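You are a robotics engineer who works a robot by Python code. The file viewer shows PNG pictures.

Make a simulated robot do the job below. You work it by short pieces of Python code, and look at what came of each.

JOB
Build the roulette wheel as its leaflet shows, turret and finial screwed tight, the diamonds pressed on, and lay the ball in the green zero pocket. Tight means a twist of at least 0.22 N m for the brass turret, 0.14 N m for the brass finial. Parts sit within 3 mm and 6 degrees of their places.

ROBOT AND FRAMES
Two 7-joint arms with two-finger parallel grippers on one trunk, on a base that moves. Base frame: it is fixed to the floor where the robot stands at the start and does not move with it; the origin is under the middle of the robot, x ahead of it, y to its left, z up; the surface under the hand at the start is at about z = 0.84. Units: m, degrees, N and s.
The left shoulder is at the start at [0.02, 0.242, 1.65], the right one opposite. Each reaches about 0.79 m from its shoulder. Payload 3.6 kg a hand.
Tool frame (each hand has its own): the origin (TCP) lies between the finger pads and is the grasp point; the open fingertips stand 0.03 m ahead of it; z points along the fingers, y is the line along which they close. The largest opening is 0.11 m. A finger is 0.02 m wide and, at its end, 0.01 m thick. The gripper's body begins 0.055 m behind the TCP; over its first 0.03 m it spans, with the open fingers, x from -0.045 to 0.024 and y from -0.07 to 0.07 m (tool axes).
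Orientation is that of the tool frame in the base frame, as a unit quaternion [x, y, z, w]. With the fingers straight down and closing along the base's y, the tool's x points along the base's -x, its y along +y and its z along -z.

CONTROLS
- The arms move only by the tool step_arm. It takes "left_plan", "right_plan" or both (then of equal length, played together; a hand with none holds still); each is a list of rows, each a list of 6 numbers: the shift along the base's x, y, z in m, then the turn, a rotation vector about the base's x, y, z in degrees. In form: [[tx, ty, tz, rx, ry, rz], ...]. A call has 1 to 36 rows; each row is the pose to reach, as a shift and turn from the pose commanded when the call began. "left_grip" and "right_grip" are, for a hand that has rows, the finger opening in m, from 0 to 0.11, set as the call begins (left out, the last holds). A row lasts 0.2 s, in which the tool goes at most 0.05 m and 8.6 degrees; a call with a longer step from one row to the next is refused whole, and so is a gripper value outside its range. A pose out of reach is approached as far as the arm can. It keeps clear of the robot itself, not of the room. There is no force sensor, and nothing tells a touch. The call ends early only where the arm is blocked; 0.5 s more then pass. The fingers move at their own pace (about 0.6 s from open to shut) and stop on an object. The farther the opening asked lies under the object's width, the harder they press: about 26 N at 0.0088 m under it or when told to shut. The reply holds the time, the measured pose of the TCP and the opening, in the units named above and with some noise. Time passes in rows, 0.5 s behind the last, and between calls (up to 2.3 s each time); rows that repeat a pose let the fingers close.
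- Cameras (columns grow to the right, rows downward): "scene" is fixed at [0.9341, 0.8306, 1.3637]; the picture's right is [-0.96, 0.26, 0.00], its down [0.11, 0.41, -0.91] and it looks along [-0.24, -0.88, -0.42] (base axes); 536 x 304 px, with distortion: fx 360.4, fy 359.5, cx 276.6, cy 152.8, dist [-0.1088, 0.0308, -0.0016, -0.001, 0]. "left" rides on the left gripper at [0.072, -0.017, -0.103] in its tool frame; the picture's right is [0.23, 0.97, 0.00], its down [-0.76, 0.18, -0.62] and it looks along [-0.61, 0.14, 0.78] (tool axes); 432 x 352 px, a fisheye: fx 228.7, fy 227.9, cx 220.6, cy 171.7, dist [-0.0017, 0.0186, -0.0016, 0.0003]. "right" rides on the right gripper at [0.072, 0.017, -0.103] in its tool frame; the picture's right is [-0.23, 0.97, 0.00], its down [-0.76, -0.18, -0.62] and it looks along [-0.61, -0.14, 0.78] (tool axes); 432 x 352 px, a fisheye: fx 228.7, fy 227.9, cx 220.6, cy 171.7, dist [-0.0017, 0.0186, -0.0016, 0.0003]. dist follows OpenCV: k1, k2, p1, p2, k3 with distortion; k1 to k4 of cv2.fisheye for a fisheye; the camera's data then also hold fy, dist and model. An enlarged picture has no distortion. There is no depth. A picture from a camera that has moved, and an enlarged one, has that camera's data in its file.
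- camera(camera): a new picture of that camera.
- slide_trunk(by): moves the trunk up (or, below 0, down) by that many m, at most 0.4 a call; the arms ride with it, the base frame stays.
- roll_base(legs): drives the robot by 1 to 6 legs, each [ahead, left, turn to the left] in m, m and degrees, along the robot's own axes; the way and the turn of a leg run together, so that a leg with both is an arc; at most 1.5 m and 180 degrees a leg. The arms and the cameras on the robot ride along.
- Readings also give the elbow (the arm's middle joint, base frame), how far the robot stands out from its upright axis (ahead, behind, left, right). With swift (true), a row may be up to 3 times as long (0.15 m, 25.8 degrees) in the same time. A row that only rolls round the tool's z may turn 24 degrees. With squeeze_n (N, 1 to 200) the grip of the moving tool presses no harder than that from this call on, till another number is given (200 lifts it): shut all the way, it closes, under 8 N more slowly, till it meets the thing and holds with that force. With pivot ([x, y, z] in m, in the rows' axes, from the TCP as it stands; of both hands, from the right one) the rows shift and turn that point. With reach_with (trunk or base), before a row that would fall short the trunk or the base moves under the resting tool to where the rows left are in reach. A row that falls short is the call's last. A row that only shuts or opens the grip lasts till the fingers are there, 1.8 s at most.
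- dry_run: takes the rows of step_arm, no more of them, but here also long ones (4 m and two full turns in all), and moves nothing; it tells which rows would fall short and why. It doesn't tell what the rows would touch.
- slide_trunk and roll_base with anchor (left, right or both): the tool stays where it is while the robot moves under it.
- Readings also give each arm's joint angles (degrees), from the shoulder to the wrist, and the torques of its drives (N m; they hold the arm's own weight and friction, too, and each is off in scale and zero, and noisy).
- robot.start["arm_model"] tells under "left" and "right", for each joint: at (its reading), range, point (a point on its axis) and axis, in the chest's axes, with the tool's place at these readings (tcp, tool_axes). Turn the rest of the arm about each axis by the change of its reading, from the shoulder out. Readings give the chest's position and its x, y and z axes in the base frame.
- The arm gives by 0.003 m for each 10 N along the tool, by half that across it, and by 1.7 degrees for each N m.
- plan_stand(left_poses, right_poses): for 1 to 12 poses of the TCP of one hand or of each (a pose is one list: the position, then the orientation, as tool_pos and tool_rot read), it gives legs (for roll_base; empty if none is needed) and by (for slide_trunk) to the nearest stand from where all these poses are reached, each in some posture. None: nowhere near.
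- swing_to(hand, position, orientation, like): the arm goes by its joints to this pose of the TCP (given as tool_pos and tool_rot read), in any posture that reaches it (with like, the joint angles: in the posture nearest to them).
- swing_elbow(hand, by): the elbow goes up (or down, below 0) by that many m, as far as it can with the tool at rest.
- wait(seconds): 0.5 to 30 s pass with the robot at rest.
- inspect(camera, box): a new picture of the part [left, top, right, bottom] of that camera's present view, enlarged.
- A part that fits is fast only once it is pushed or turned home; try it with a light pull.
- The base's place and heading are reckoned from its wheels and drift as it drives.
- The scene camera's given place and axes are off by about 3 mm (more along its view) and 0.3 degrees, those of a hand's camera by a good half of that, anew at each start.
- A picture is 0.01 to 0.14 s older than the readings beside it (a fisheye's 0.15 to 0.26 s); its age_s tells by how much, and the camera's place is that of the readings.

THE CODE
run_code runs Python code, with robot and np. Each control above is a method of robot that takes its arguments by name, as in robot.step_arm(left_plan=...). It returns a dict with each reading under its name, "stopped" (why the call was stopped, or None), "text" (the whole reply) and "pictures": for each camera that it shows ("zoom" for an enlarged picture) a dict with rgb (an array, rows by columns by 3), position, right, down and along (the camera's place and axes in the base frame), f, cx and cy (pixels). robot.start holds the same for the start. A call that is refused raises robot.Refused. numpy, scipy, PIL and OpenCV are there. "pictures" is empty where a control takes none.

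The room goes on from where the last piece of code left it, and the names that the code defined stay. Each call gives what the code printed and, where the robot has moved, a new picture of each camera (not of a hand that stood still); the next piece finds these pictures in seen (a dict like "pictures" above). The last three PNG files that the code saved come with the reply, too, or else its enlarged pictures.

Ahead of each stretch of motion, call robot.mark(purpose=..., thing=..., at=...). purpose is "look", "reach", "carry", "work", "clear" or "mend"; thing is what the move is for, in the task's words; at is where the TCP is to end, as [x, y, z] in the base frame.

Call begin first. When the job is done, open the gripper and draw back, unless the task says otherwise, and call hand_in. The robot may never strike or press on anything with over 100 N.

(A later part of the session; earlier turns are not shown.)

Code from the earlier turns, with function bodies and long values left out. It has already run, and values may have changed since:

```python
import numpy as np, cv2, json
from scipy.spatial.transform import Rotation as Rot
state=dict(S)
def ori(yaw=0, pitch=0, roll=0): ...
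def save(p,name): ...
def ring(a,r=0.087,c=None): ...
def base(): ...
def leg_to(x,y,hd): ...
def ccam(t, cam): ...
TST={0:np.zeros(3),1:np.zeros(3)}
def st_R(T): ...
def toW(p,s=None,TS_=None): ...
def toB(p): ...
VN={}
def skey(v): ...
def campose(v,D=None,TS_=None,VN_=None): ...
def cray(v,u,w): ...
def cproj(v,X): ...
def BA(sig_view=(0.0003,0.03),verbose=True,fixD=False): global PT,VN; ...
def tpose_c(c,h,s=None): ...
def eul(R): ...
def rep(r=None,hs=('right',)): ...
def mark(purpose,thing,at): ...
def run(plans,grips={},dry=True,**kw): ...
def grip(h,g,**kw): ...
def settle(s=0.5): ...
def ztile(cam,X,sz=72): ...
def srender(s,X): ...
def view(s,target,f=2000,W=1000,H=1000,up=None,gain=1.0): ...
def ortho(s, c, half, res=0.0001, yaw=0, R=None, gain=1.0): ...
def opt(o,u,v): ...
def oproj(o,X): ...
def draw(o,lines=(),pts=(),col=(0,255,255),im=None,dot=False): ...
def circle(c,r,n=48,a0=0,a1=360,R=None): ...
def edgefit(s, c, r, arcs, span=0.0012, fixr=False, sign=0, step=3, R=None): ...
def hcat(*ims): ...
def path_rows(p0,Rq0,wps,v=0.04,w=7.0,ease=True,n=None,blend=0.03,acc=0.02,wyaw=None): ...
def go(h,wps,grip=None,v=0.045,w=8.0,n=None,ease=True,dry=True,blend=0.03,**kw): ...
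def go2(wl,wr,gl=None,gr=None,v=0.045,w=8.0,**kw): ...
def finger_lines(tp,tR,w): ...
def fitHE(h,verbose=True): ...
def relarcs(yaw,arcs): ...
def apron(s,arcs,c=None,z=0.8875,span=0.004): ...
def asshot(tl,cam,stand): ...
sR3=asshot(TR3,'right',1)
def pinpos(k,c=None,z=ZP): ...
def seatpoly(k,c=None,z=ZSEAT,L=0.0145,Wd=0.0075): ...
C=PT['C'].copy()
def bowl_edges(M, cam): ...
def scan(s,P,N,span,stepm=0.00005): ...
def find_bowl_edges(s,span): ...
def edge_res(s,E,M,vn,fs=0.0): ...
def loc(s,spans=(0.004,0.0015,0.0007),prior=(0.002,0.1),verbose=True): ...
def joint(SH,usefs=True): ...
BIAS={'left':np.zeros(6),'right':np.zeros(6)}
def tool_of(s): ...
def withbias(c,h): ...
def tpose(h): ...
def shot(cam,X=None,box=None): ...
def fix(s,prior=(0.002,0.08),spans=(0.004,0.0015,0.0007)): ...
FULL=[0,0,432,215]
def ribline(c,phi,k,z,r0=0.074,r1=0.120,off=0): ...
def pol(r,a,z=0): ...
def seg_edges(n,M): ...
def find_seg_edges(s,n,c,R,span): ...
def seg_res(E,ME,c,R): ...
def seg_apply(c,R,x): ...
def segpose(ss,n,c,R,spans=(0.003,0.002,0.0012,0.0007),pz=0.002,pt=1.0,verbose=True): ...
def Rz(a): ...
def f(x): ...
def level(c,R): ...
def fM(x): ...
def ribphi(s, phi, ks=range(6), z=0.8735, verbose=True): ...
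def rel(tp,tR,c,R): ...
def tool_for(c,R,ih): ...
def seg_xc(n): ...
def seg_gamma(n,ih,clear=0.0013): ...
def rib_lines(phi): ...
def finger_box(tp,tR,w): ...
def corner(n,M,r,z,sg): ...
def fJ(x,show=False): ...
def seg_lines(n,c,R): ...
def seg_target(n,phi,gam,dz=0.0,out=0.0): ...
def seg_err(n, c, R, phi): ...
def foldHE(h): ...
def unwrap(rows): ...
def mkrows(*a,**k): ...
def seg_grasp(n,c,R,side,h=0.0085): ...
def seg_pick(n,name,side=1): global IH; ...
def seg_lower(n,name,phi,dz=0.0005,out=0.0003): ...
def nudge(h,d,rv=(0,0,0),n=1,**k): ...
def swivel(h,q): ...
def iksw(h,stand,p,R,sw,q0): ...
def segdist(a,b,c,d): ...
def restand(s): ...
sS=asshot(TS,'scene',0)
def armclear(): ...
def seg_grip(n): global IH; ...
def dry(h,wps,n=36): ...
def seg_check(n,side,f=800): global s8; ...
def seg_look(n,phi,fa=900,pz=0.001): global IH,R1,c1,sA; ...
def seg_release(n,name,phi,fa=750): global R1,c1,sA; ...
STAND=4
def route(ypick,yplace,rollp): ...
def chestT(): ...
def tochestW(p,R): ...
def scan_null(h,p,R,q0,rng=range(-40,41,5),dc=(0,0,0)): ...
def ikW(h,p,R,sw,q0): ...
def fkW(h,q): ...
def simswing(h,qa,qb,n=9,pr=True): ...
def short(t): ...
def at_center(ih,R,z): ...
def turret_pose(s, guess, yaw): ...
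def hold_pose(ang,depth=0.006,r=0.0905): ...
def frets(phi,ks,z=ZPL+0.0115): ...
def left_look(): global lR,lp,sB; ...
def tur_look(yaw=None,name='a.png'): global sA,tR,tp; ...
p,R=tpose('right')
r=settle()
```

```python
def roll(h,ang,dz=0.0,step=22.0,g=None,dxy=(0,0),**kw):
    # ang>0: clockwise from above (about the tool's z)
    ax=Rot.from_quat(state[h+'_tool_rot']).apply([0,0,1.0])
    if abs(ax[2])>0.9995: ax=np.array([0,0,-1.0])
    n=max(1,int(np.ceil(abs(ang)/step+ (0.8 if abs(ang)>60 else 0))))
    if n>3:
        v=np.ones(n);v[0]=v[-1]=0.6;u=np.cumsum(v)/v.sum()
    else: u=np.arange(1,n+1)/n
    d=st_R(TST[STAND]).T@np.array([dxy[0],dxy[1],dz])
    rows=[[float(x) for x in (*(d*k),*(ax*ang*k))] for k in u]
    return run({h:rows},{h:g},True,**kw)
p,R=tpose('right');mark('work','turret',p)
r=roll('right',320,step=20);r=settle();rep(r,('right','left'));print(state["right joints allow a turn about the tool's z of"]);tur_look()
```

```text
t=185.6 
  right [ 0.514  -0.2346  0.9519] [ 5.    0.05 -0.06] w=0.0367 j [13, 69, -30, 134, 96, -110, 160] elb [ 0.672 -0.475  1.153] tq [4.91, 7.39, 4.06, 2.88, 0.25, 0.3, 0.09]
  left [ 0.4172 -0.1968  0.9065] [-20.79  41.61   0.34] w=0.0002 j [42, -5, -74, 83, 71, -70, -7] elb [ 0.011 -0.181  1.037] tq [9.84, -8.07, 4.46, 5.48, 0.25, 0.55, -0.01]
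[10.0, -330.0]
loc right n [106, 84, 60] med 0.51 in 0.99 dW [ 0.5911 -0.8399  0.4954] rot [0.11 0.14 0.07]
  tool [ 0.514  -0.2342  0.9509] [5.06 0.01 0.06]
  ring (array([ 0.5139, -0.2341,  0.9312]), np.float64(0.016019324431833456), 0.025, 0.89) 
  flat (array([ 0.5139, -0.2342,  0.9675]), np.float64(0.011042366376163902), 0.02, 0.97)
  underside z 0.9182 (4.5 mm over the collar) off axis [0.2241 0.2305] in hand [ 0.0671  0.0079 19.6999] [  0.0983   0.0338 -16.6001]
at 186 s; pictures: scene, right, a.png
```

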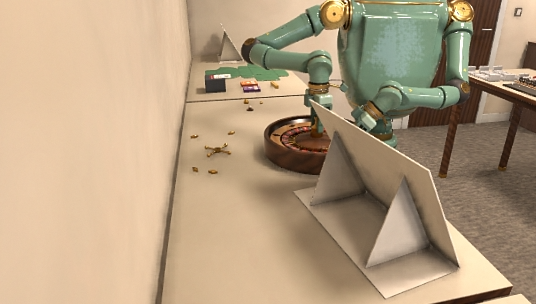

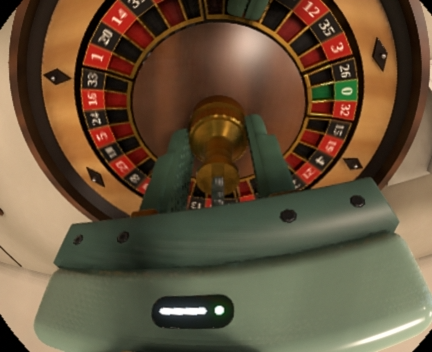

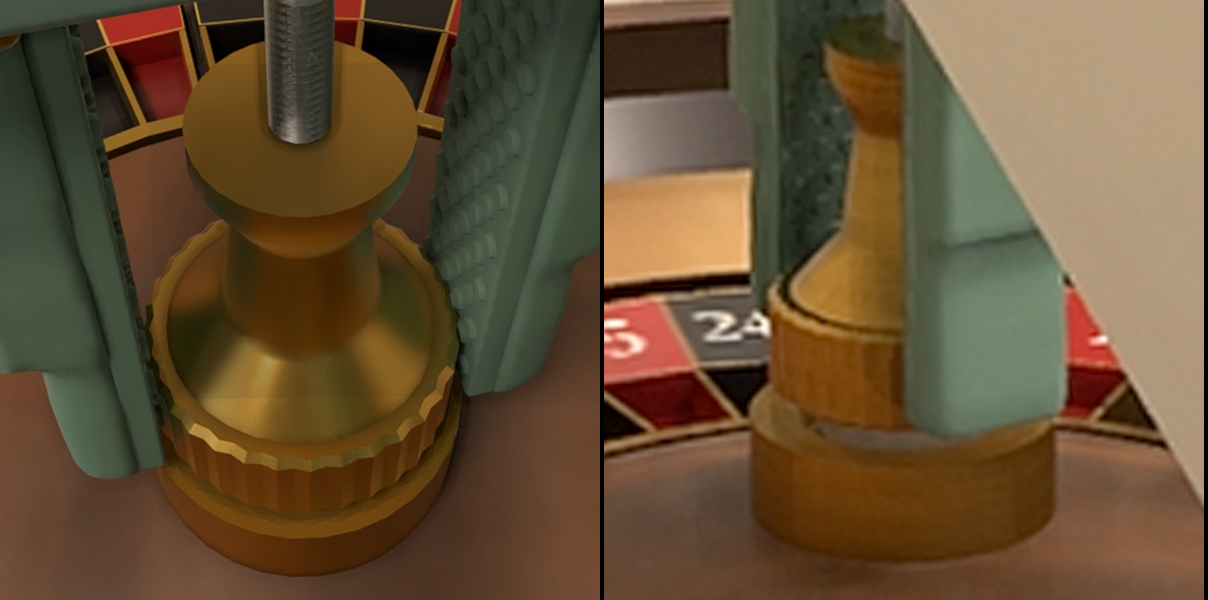

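```python
def roll(h,ang,dz=0.0,step=23.0,g=None,dxy=(0,0),hold=0,dz0=0.0,**kw):
    # ang>0: clockwise from above (about the tool's z); hold rows first let the fingers move
    ax=Rot.from_quat(state[h+'_tool_rot']).apply([0,0,1.0])
    if abs(ax[2])>0.9995: ax=np.array([0,0,-1.0])
    n=max(1,int(np.ceil(abs(ang)/step+ (0.8 if abs(ang)>60 else 0))))
    if n>3:
        v=np.ones(n);v[0]=v[-1]=0.6;u=np.cumsum(v)/v.sum()
    else: u=np.arange(1,n+1)/n
    d=st_R(TST[STAND]).T@np.array([dxy[0],dxy[1],dz]);d0=np.array([0,0,dz0])
    rows=[[0,0,dz0*(i+1)/hold,0,0,0] for i in range(hold)]+[[float(x) for x in (*(d0+d*k),*(ax*ang*k))] for k in u]
    return run({h:rows},{h:g},True,**kw)
p,R=tpose('right');mark('work','turret',p)
r=roll('right',-325,g=0.047,hold=2,dz0=0.0013);r=settle();rep(r);print(state["right joints allow a turn about the tool's z of"])
sA=fix(shot('right',box=FULL));tp,tR=sA['tool'];a,b=turret_pose(sA,np.array([C[0],C[1],0.9182]),eul(tR)[0])
save(view(sA,tp+tR.apply([0,0,0.015]),1200,600,600,gain=1.2)['rgb'],'a.png')
```

```text
t=190.3 
  right [ 0.5133 -0.2347  0.9511] [-29.71  -0.12   0.14] w=0.0475 j [2, 57, -14, 134, 101, -128, -163] elb [ 0.643 -0.488  1.095] tq [5.81, 7.96, 4.81, 3.36, -0.14, -0.05, 0.1]
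[330.0, -10.0]
loc right n [98, 82, 52] med 0.55 in 0.99 dW [ 1.0581 -0.345   0.0179] rot [-0.03  0.11  0.1 ]
  tool [ 0.5139 -0.2344  0.9508] [-29.68  -0.02   0.04]
  ring (array([ 0.514 , -0.2345,  0.9312]), np.float64(0.016105636122532848), 0.025, 0.93) 
  flat (array([ 0.5139, -0.2344,  0.9675]), np.float64(0.011033106255210066), 0.019, 0.99)
at 190 s; pictures: scene, right, a.png
```

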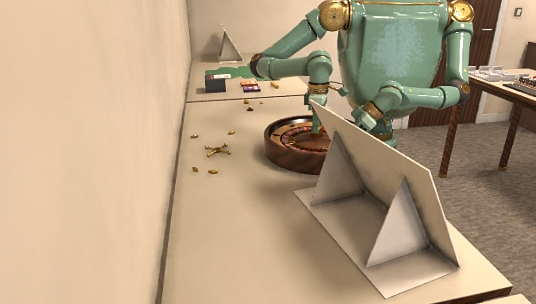

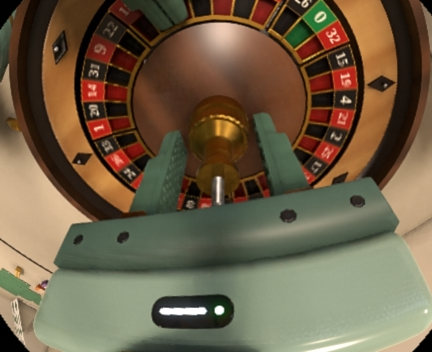

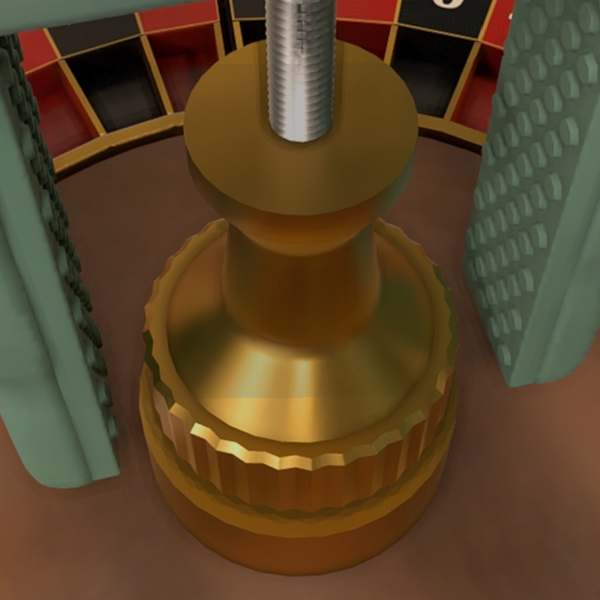

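```python
p,R=tpose('right');mark('work','turret',p+[0,0,-0.0023])
r=roll('right',325,dz=-0.00113,g=0.0,hold=2,step=21);print(state['right_joint torques'],state['right_gripper_width'])
r=roll('right',-325,g=0.047,hold=2)
r=roll('right',325,dz=-0.00113,g=0.0,hold=2,step=21);r=settle();rep(r,('right','left'));print(state["right joints allow a turn about the tool's z of"]);tur_look()
```

```text
[4.7, 7.57, 4.14, 3.12, 0.44, 0.27, 0.09] 0.0371
t=203.9 
  right [ 0.5153 -0.235   0.9473] [ 5.24 -0.01  0.03] w=0.0375 j [12, 68, -29, 134, 96, -110, 159] elb [ 0.675 -0.475  1.151] tq [5.41, 7.25, 4.27, 3.21, 0.43, 0.29, 0.08]
  left [ 0.4173 -0.1968  0.9064] [-20.8   41.62   0.33] w=0.0002 j [42, -5, -74, 83, 71, -70, -7] elb [ 0.008 -0.184  1.033] tq [9.99, -7.95, 4.51, 5.49, 0.24, 0.49, 0.02]
[10.0, -330.0]
loc right n [106, 84, 61] med 0.51 in 0.98 dW [-0.2838  0.1629  1.0868] rot [0.05 0.06 0.02]
  tool [ 0.514  -0.2344  0.9484] [5.16 0.04 0.1 ]
  ring (array([ 0.5139, -0.2344,  0.9287]), np.float64(0.01601019325358852), 0.029, 0.91) 
  flat (array([ 0.5139, -0.2345,  0.965 ]), np.float64(0.011072749077442073), 0.02, 0.98)
  underside z 0.9157 (2.0 mm over the collar) off axis [ 0.1682 -0.0454] in hand [ 0.1503 -0.0043 19.6997] [  0.0866   0.0033 -16.6003]
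at 204 s; pictures: scene, right, a.png
```

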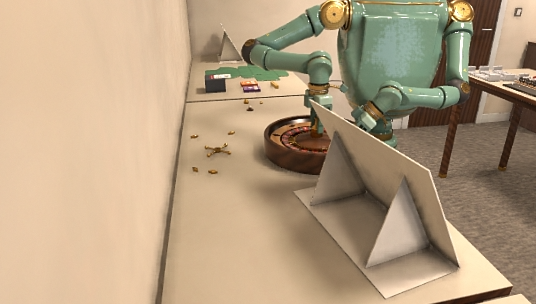

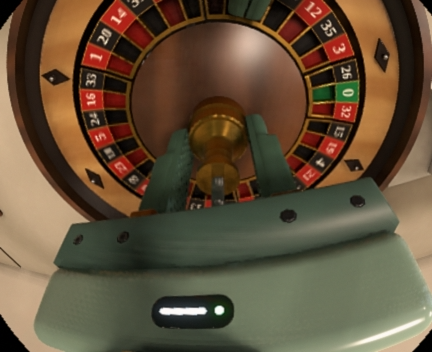

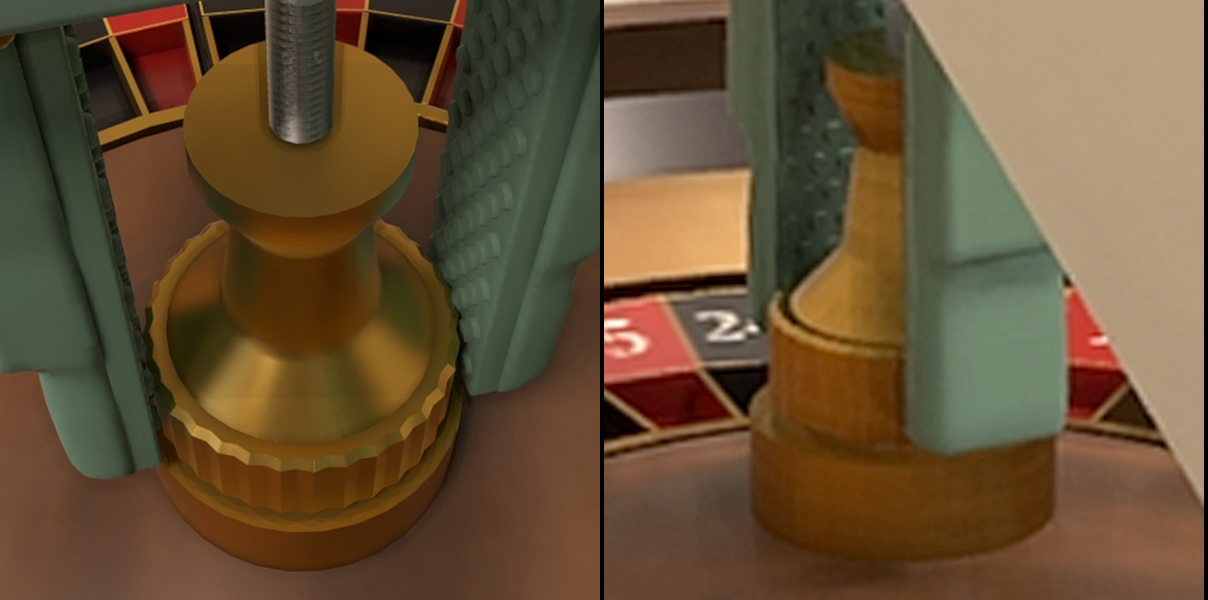

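```python
p,R=tpose('right');mark('work','turret',p+[0,0,-0.001])
r=roll('right',-325,g=0.047,hold=2,dz0=0.0002)
r=roll('right',325,dz=-0.00113,g=0.0,hold=3,step=21,squeeze_n=15);r=settle();rep(r,('right','left'));print(state["right joints allow a turn about the tool's z of"]);tur_look()
```

```text
t=213.1 
  right [ 0.5118 -0.2356  0.948 ] [ 5.2  -0.23  0.09] w=0.0376 j [12, 68, -29, 134, 96, -110, 159] elb [ 0.671 -0.477  1.148] tq [7.32, 8.53, 6.18, 2.56, -0.49, -0.3, 0.02]
  left [ 0.4171 -0.197   0.9065] [-20.79  41.58   0.32] w=0.0002 j [42, -5, -74, 83, 71, -70, -7] elb [ 0.01  -0.18   1.033] tq [9.84, -7.15, 4.42, 5.64, 0.18, 0.46, -0.01]
[10.0, -330.0]
loc right n [105, 83, 60] med 0.52 in 0.99 dW [1.6449 1.3623 0.126 ] rot [0.02 0.1  0.03]
  tool [ 0.5136 -0.2344  0.947 ] [ 5.21 -0.28  0.06]
  ring (array([ 0.5144, -0.2344,  0.9273]), np.float64(0.01613621016676637), 0.026, 0.89) 
  flat (array([ 0.5145, -0.2344,  0.9636]), np.float64(0.011102240859036626), 0.02, 0.97)
  underside z 0.9143 (0.6 mm over the collar) off axis [ 0.7001 -0.0631] in hand [-0.8943 -0.1009 19.6953] [ -0.8513  -0.0412 -16.6049]
at 213 s; pictures: scene, a.png
```

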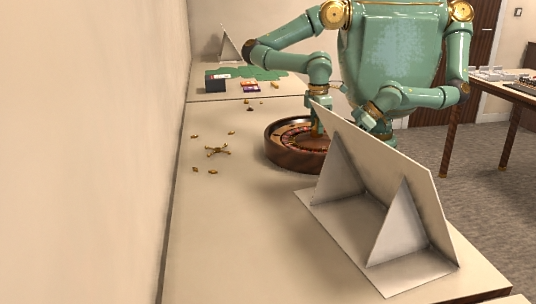

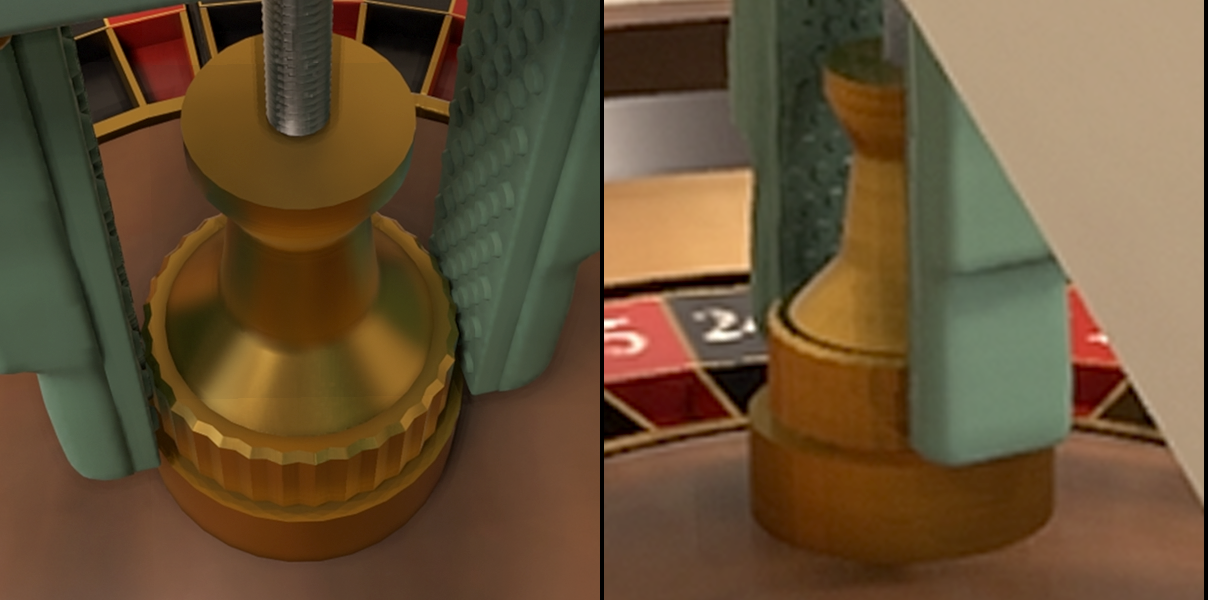

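```python
p,R=tpose('right');mark('work','turret',p)
r=roll('right',-300,g=0.047,hold=2,squeeze_n=200);r=settle();rep(r);print(state["right joints allow a turn about the tool's z of"])
sA=fix(shot('right',box=FULL));tp,tR=sA['tool'];a,b=turret_pose(sA,np.array([C[0],C[1],0.9143]),eul(tR)[0]);print(tR.inv().apply(a[0]-tp)*1000,tR.inv().apply(b[0]-tp)*1000)
save(view(sA,tp+tR.apply([0,0,0.015]),1200,600,600,gain=1.2)['rgb'],'a.png')
```

```text
t=217.4 
  right [ 0.5146 -0.2323  0.9475] [-54.91   0.     0.04] w=0.0468 j [3, 60, -17, 134, 99, -123, -139] elb [ 0.648 -0.49   1.109] tq [6.02, 7.21, 4.92, 3.2, -0.15, -0.06, 0.09]
[310.0, -30.0]
loc right n [93, 69, 53] med 0.55 in 0.98 dW [-0.1976 -1.5897  0.2315] rot [ 0.07 -0.08  0.25]
  tool [ 0.5133 -0.235   0.9477] [-54.7    0.07   0.21]
  ring (array([ 0.5138, -0.2352,  0.9273]), np.float64(0.016148913800087032), 0.024, 0.89) 
  flat (array([ 0.5138, -0.2353,  0.9636]), np.float64(0.011095700376044805), 0.019, 0.97)
[-0.409   0.1832 20.3571] [ -0.4997   0.3028 -15.9426]
at 217 s; pictures: scene, right, a.png
```

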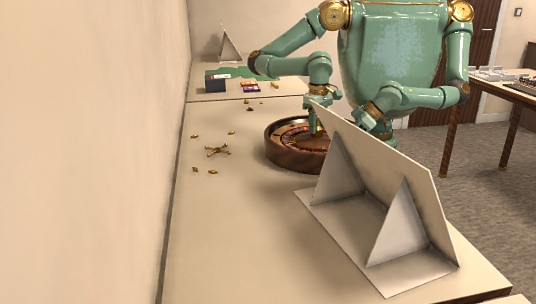

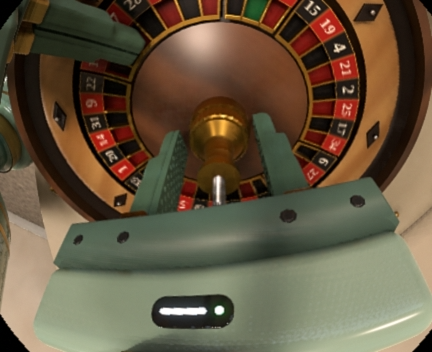

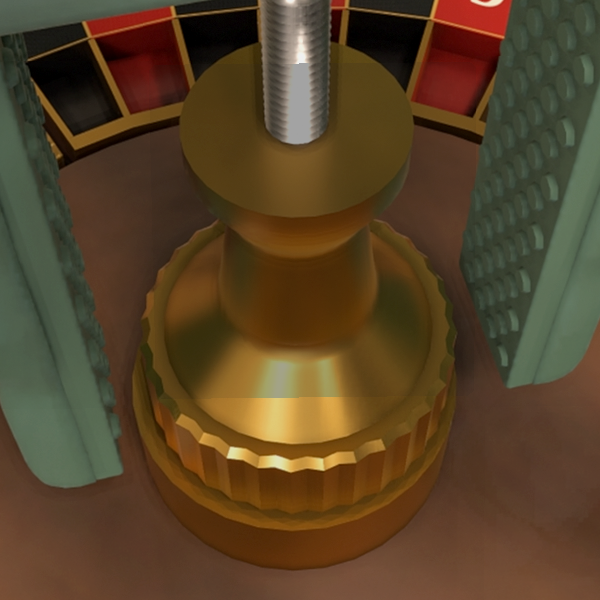

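```python
sL=shot('left',box=FULL)
sc=shot('scene',[[*C[:2],0.9],[*C[:2],0.95]]);VN[skey(sc)]=VN[skey(sS)]
v1=view(sL,[*C[:2],0.92],2500,700,700,up=np.array([0,0,1.]),gain=1.3);v2=view(sc,[*C[:2],0.92],14000,700,700,gain=1.3)
save(hcat(v1['rgb'],v2['rgb']),'a.png')
v3=view(sA,[*C[:2],0.915],3500,1200,900,gain=1.3);save(v3['rgb'],'b.png')
for z in (0.9143,0.9150,0.9155,0.9160):
    a,b=turret_pose(sA,np.array([C[0],C[1],z]),eul(tR)[0])
```

```text
ring (array([ 0.5138, -0.2352,  0.9273]), np.float64(0.016148913800087032), 0.024, 0.89) 
  flat (array([ 0.5138, -0.2353,  0.9636]), np.float64(0.011095700376044805), 0.019, 0.97)
  ring (array([ 0.5136, -0.2348,  0.928 ]), np.float64(0.016060916597787238), 0.025, 0.89) 
  flat (array([ 0.5136, -0.2347,  0.9643]), np.float64(0.01100658823824105), 0.02, 0.97)
  ring (array([ 0.5135, -0.2346,  0.9285]), np.float64(0.015992957584201887), 0.023, 0.89) 
  flat (array([ 0.5134, -0.2343,  0.9648]), np.float64(0.01094367182771148), 0.02, 0.98)
  ring (array([ 0.5134, -0.2343,  0.929 ]), np.float64(0.01592724153612872), 0.021, 0.89) 
  flat (array([ 0.5133, -0.2339,  0.9653]), np.float64(0.010879262005828269), 0.02, 0.97)
at 217 s; pictures: a.png, b.png
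```

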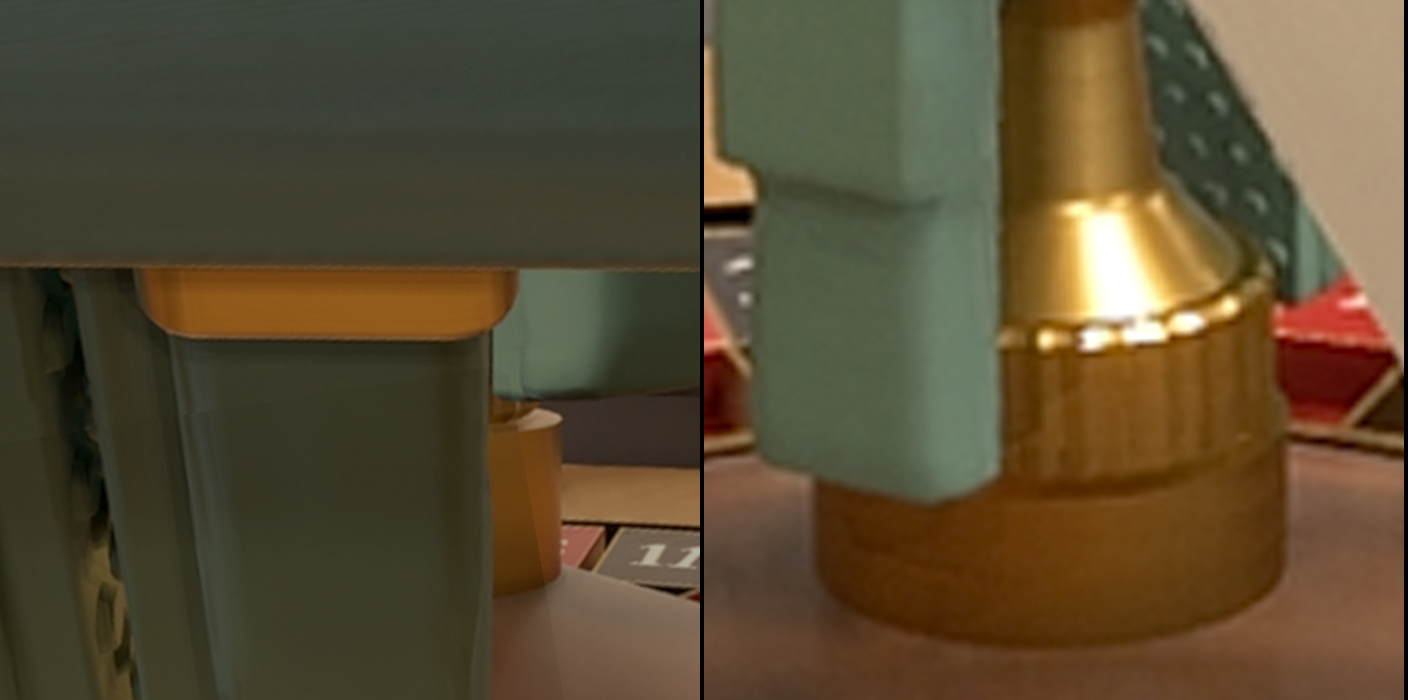

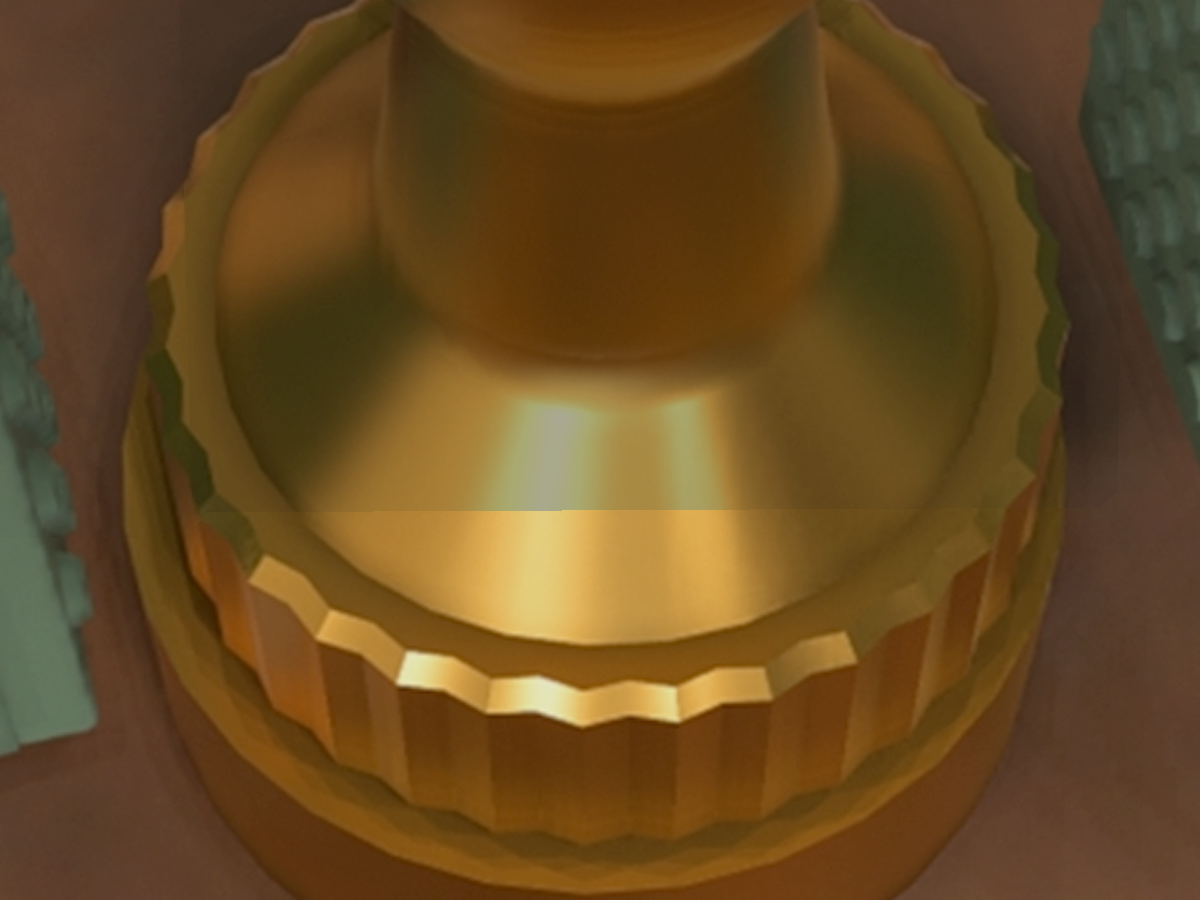

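```python
def tq(h='right',n=1): return state[h+'_joint torques'][6]
def yawB(h='right'): return eul(Rot.from_matrix(st_R(TST[STAND]))*Rot.from_quat(state[h+'_tool_rot']))[0]
p,R=tpose('right');mark('work','turret',p+[0,0,-0.001])
y0=yawB();tot=0
r=roll('right',140,dz=-0.0005,g=0.0,hold=3,step=21,squeeze_n=15);tot+=140;print(tot,state['right_joint torques'],state['right_gripper_width'],(y0-yawB())%360,state['left_joint torques'])
while tot<300 and abs(tq()-0.08)<0.1:
    r=roll('right',40,dz=-0.00014,step=21);tot+=40;print(tot,state['right_joint torques'],state['right_gripper_width'],(y0-yawB())%360,state['left_joint torques'])
r=settle();rep(r,('right','left'))
def tur_z():
    global sA,tp,tR
    sA=fix(shot('right',box=FULL));tp,tR=sA['tool'];z=0.9145
    for i in range(2):
        b=edgefit(sA,np.array([C[0],C[1],z+0.0493]),0.011,relarcs(eul(tR)[0],[(40,320)]),span=0.0012);z+=(b[1]-0.01104)/0.000127*0.001
    print('underside by radius %.4f'%z,b,'off axis',(b[0]-C)[:2]*1000)
    save(view(sA,[*C[:2],0.915],3500,1200,900,gain=1.3)['rgb'],'a.png')
tur_z()
```

```text
140 [6.4, 7.74, 4.68, 3.48, 0.59, 0.41, 0.13] 0.0379 139.9 [10.19, -7.1, 4.75, 5.65, 0.2, 0.41, 0.04]
180 [7.35, 7.78, 5.66, 2.34, -0.21, 0.0, 0.41] 0.0369 179.44 [9.12, -8.16, 3.76, 5.66, 0.52, 0.32, 0.07]
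t=221.8 
  right [ 0.5137 -0.2368  0.9466] [125.92   0.06   0.04] w=0.0369 j [9, 65, -25, 134, 97, -115, 39] elb [ 0.668 -0.478  1.134] tq [7.23, 8.01, 5.99, 2.67, -0.4, -0.04, 0.32]
  left [ 0.4173 -0.1964  0.9065] [-20.9   41.59   0.44] w=0.0002 j [42, -5, -74, 83, 71, -70, -7] elb [ 0.01  -0.179  1.031] tq [9.15, -8.25, 3.85, 5.9, 0.56, 0.47, 0.05]
loc right n [102, 85, 60] med 0.54 in 1.00 dW [-1.3383  1.9052  0.6433] rot [-0.3  -0.16  0.  ]
  tool [ 0.513  -0.2338  0.9465] [125.67  -0.29   0.18]
underside by radius 0.9143 (array([ 0.5132, -0.2341,  0.9636]), np.float64(0.011039336974725285), 0.02, 0.98) off axis [-0.5627  0.2242]
at 222 s; pictures: scene, right, a.png
```

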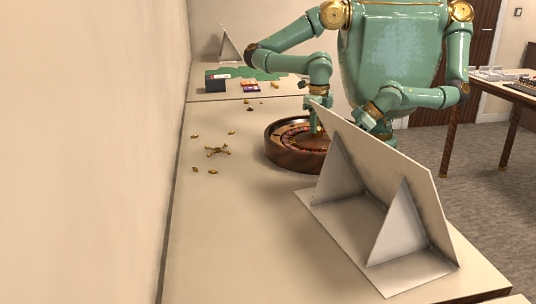

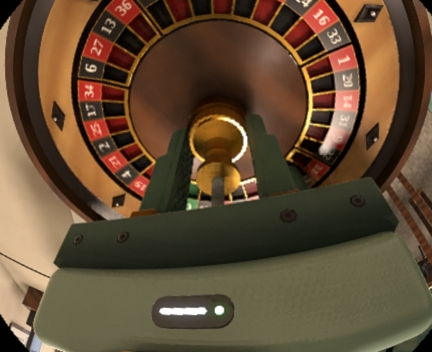

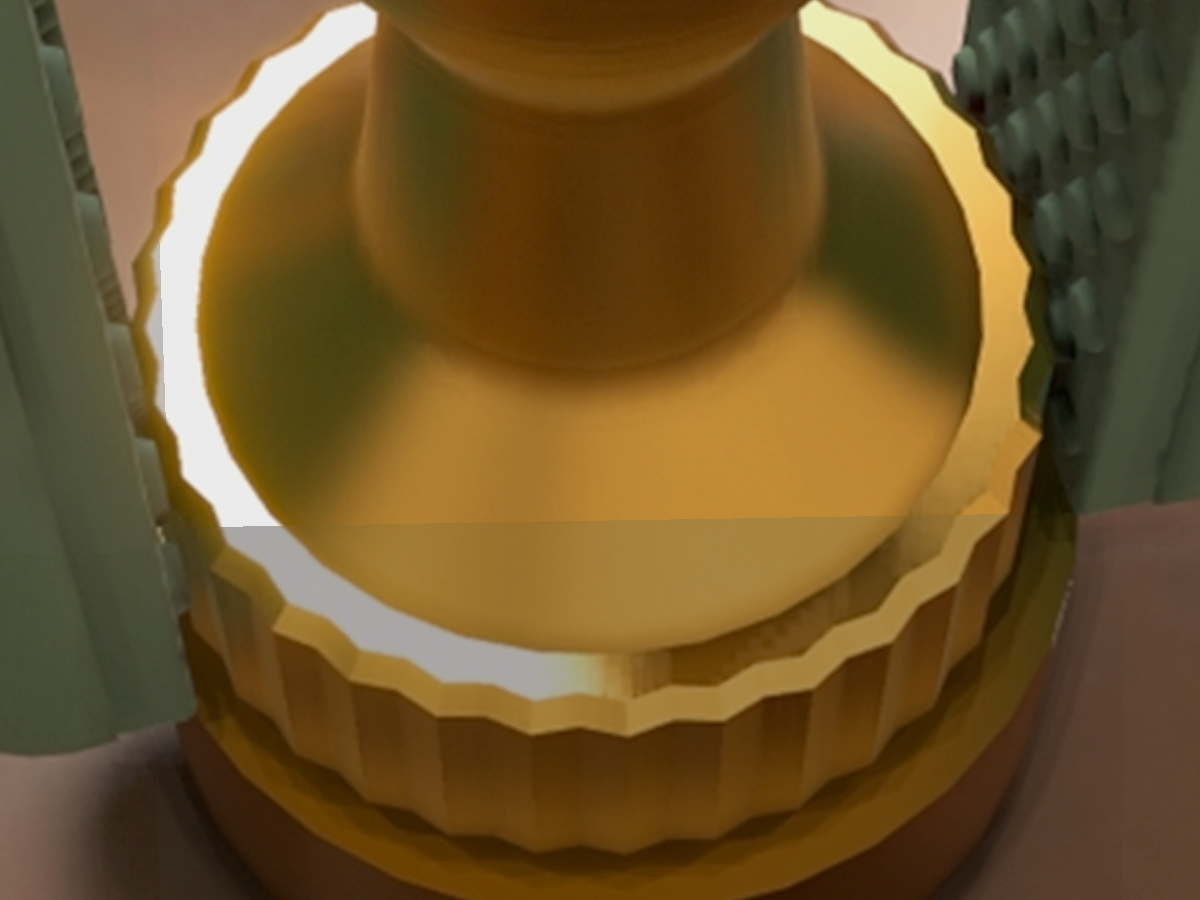

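```python
y1=yawB()
r=roll('right',8,g=0.0,hold=1,step=4,squeeze_n=20);print(state['right_joint torques'],state['right_gripper_width'],(y1-yawB())%360,(y0-yawB())%360,state['left_joint torques'])
rgb0=view(sA,[*C[:2],0.915],3500,1200,900,gain=1.3)['rgb'];s0_=sA
tur_z()
o0=ortho(s0_,[C[0],C[1],0.9262],0.022,0.00006,yaw=125,gain=1.3);o1=ortho(sA,[C[0],C[1],0.9262],0.022,0.00006,yaw=125,gain=1.3)
save(hcat(o0['rgb'],o1['rgb']),'a.png')
```

```text
[6.72, 8.82, 5.45, 3.04, 0.01, 0.0, 0.49] 0.0368 8.060000000000002 187.5 [9.34, -7.99, 3.71, 5.67, 0.65, 0.42, 0.09]
loc right n [101, 81, 58] med 0.52 in 1.00 dW [1.6982 1.6192 0.3455] rot [-0.1   0.06  1.75]
  tool [ 0.5131 -0.2338  0.9465] [119.38  -0.31   0.18]
underside by radius 0.9143 (array([ 0.5132, -0.2342,  0.9636]), np.float64(0.01103914100633563), 0.021, 0.98) off axis [-0.5335  0.2075]
at 223 s; pictures: scene, right, a.png
```

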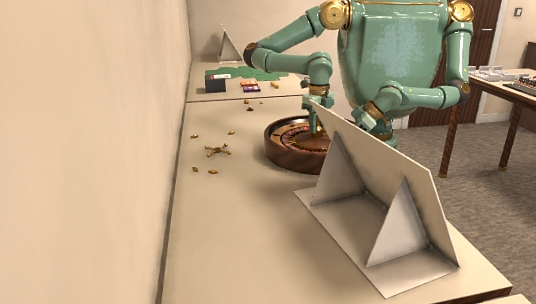

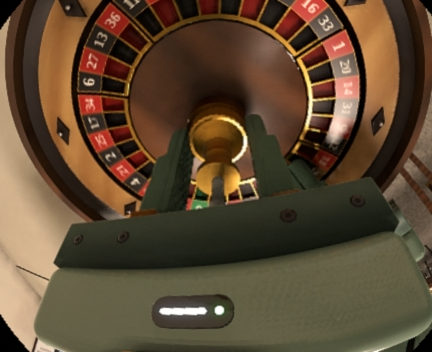

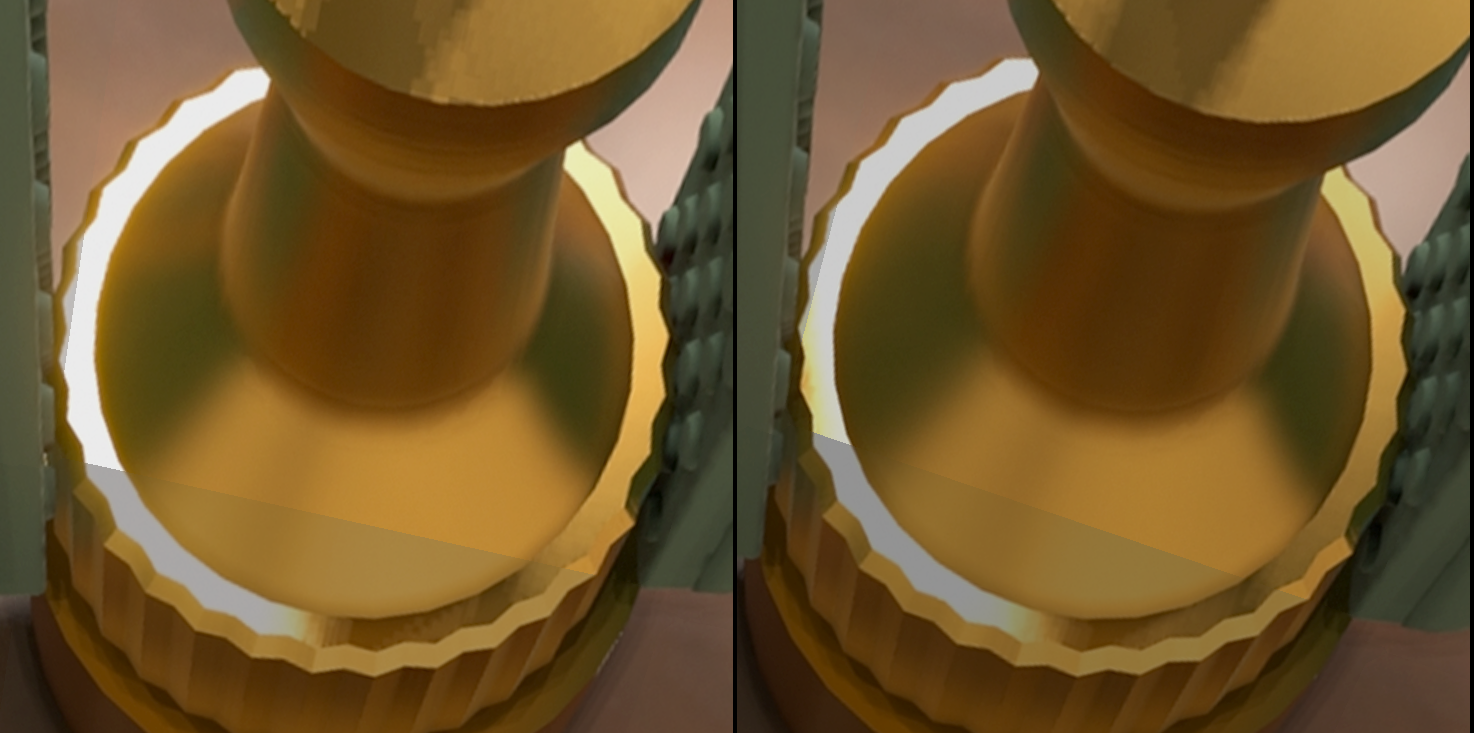

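```python
ZTUR=0.9143
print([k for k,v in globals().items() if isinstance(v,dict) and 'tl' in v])
sc=shot('scene',[[0.78,-0.39,0.84],[0.91,-0.26,0.87],[0.78,-0.26,0.84],[0.91,-0.39,0.87]]);VN[skey(sc)]=VN[skey(sS)]
XC=np.array([0.844,-0.326,0.8526])
v=view(sc,XC,9000,1000,700,gain=1.3);save(v['rgb'],'a.png')
o=ortho(sc,XC-[0,0,0.005],0.075,0.0002,yaw=0,gain=1.3);o2=ortho(sR3,XC-[0,0,0.005],0.075,0.0002,yaw=0,gain=1.3);save(hcat(o['rgb'],o2['rgb']),'b.png')
```

```text
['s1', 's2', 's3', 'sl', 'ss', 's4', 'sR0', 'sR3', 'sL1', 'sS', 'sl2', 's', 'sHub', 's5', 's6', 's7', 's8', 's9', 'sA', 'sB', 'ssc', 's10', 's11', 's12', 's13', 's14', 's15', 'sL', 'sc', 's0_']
at 223 s; pictures: a.png, b.png
```

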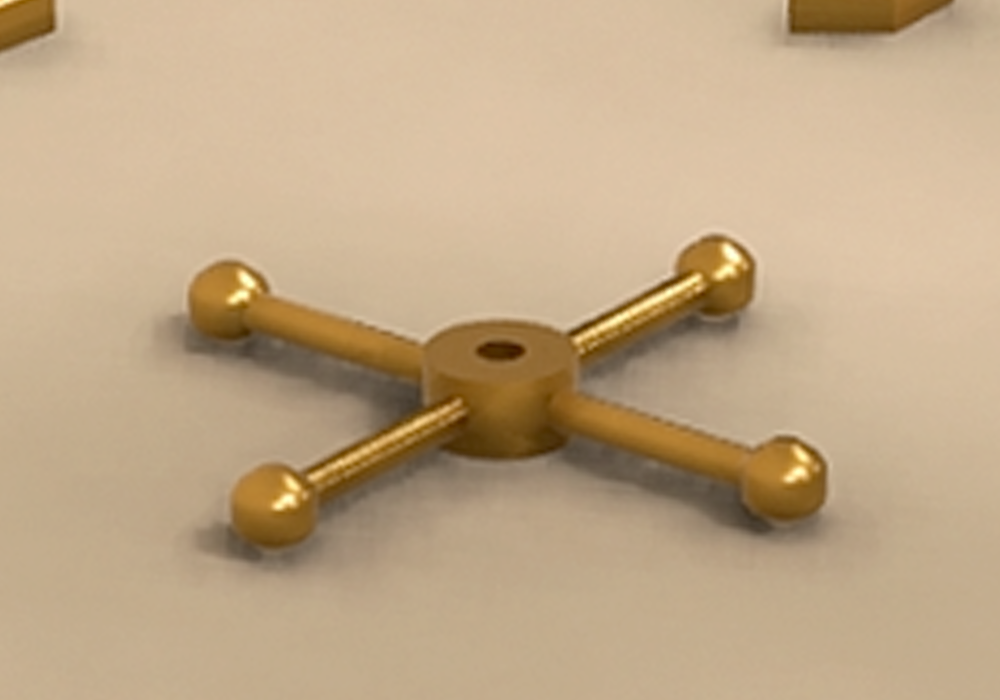

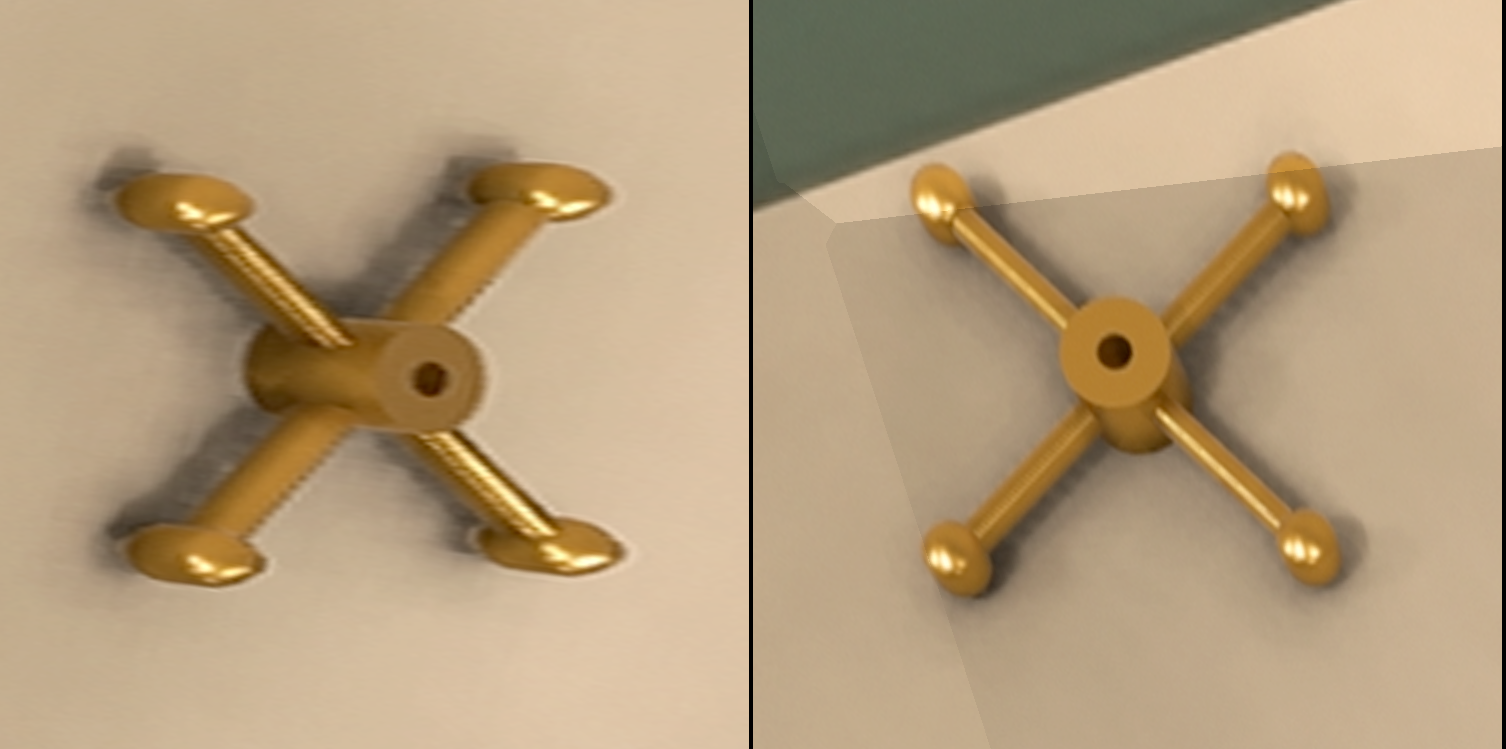

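```python
r=settle();sA=fix(shot('right',box=FULL));p,R=sA['tool']
tgt=np.array([0.844,-0.326,0.915])
wps=[(p+[0,0,0.085],R),(np.array([0.70,-0.285,1.02]),ori(103)),(tgt+[0,0,0.03],ori(91)),(tgt,ori(91))]
print(short(dry('right',wps)) if False else '')
mark('clear','turret',p+[0,0,0.085])
grip('right',0.047,squeeze_n=200)
mark('reach','cross',tgt)
r=go('right',wps);BIAS['right']=np.zeros(6);r=settle();rep(r)
s16=shot('right',box=FULL)
o=ortho(s16,[0.844,-0.326,0.847],0.07,0.00015,yaw=91,gain=1.2);save(o['rgb'],'a.png')
```

```text
loc right n [102, 82, 54] med 0.51 in 1.00 dW [-0.3076  0.9607  0.2923] rot [-0.08  0.06  0.08]
  tool [ 0.5131 -0.2339  0.9465] [117.63  -0.28   0.17]

t=227.5 
  right [ 0.845  -0.3286  0.9141] [91.14  0.13 -0.15] w=0.0466 j [16, 94, -53, 77, 122, -60, -18] elb [ 0.697 -0.509  1.279] tq [4.98, 15.66, 4.99, -1.81, -0.11, -0.08, 0.1]
at 227 s; pictures: scene, right, a.png
```

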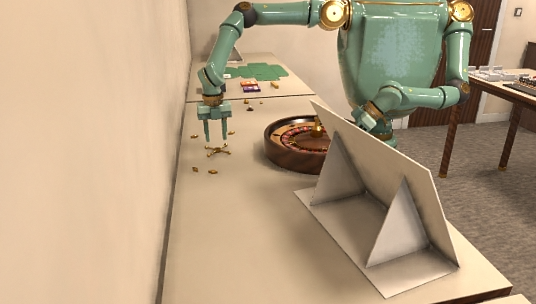

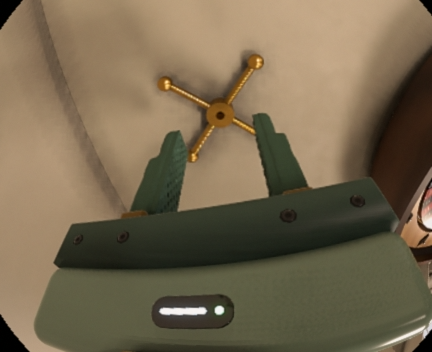

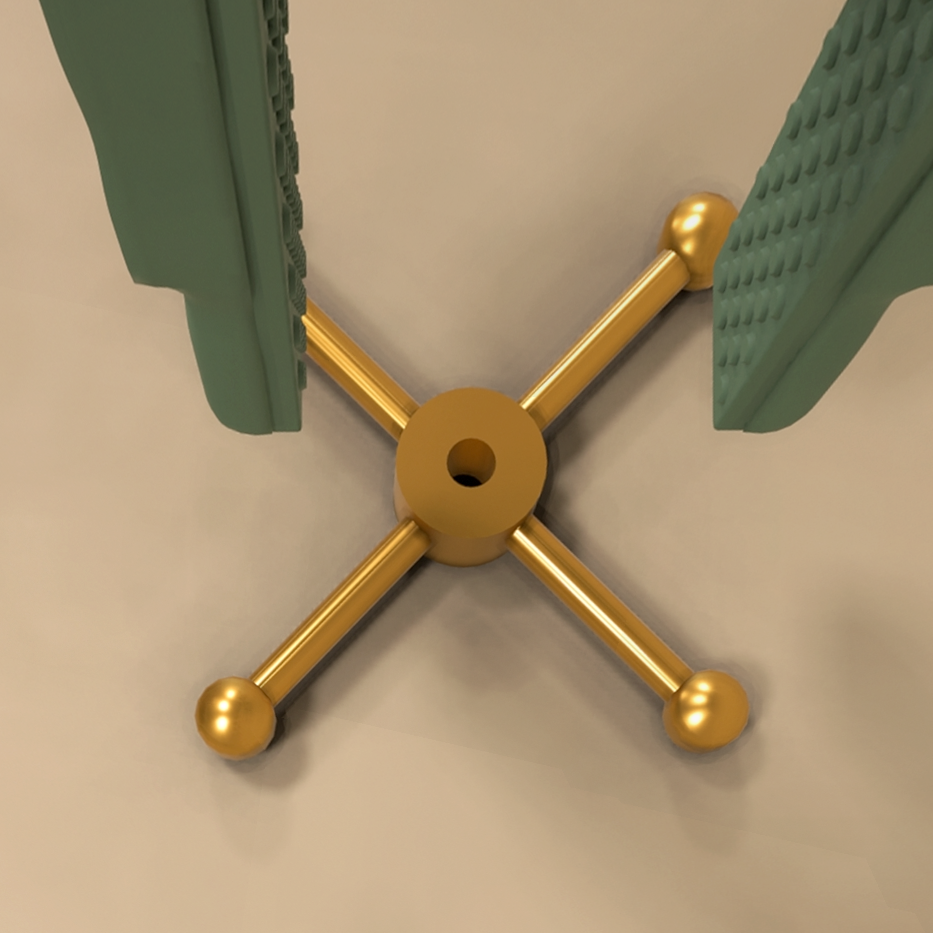

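```python
def opt2(o,u,v): return o['c']+(u-o['W']/2)*o['res']*o['ex']-(v-o['H']/2)*o['res']*o['ey']
XC=opt2(o,470.5,477);print(XC)
h16=edgefit(s16,np.array([XC[0],XC[1],0.853]),0.011,[(0,360)],span=0.0015);k16=edgefit(s16,np.array([XC[0],XC[1],0.853]),0.0035,[(0,360)],span=0.0012);print(h16,k16)
tgt=np.array([XC[0],XC[1],0.8732]);mark('reach','cross',tgt)
r=go('right',[(tgt,ori(91.5))],v=0.02);r=settle();rep(r)
s17=shot('right',box=FULL)
h17=edgefit(s17,np.array([XC[0],XC[1],0.853]),0.011,[(0,360)],span=0.002);k17=edgefit(s17,h17[0],0.0035,[(0,360)],span=0.0012);print(h17,k17)
o=ortho(s17,[XC[0],XC[1],0.847],0.07,0.00015,yaw=91.5,gain=1.2);save(o['rgb'],'a.png')
```

```text
[ 0.8446 -0.3276  0.847 ]
(array([ 0.8441, -0.3281,  0.853 ]), np.float64(0.010924896646590222), 0.021, 0.99) (array([ 0.8441, -0.328 ,  0.853 ]), np.float64(0.003531526009533231), 0.012, 1.0)
t=229.2 
  right [ 0.8447 -0.328   0.8729] [91.23  0.08 -0.02] w=0.0466 j [16, 88, -53, 72, 119, -58, -19] elb [ 0.695 -0.498  1.244] tq [5.36, 15.54, 4.89, -1.39, -0.08, -0.12, 0.06]
(array([ 0.844 , -0.3285,  0.853 ]), np.float64(0.010836871406377882), 0.005, 0.92) (array([ 0.844 , -0.3285,  0.853 ]), np.float64(0.003514656375224274), 0.016, 1.0)
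at 229 s; pictures: scene, right, a.png
```

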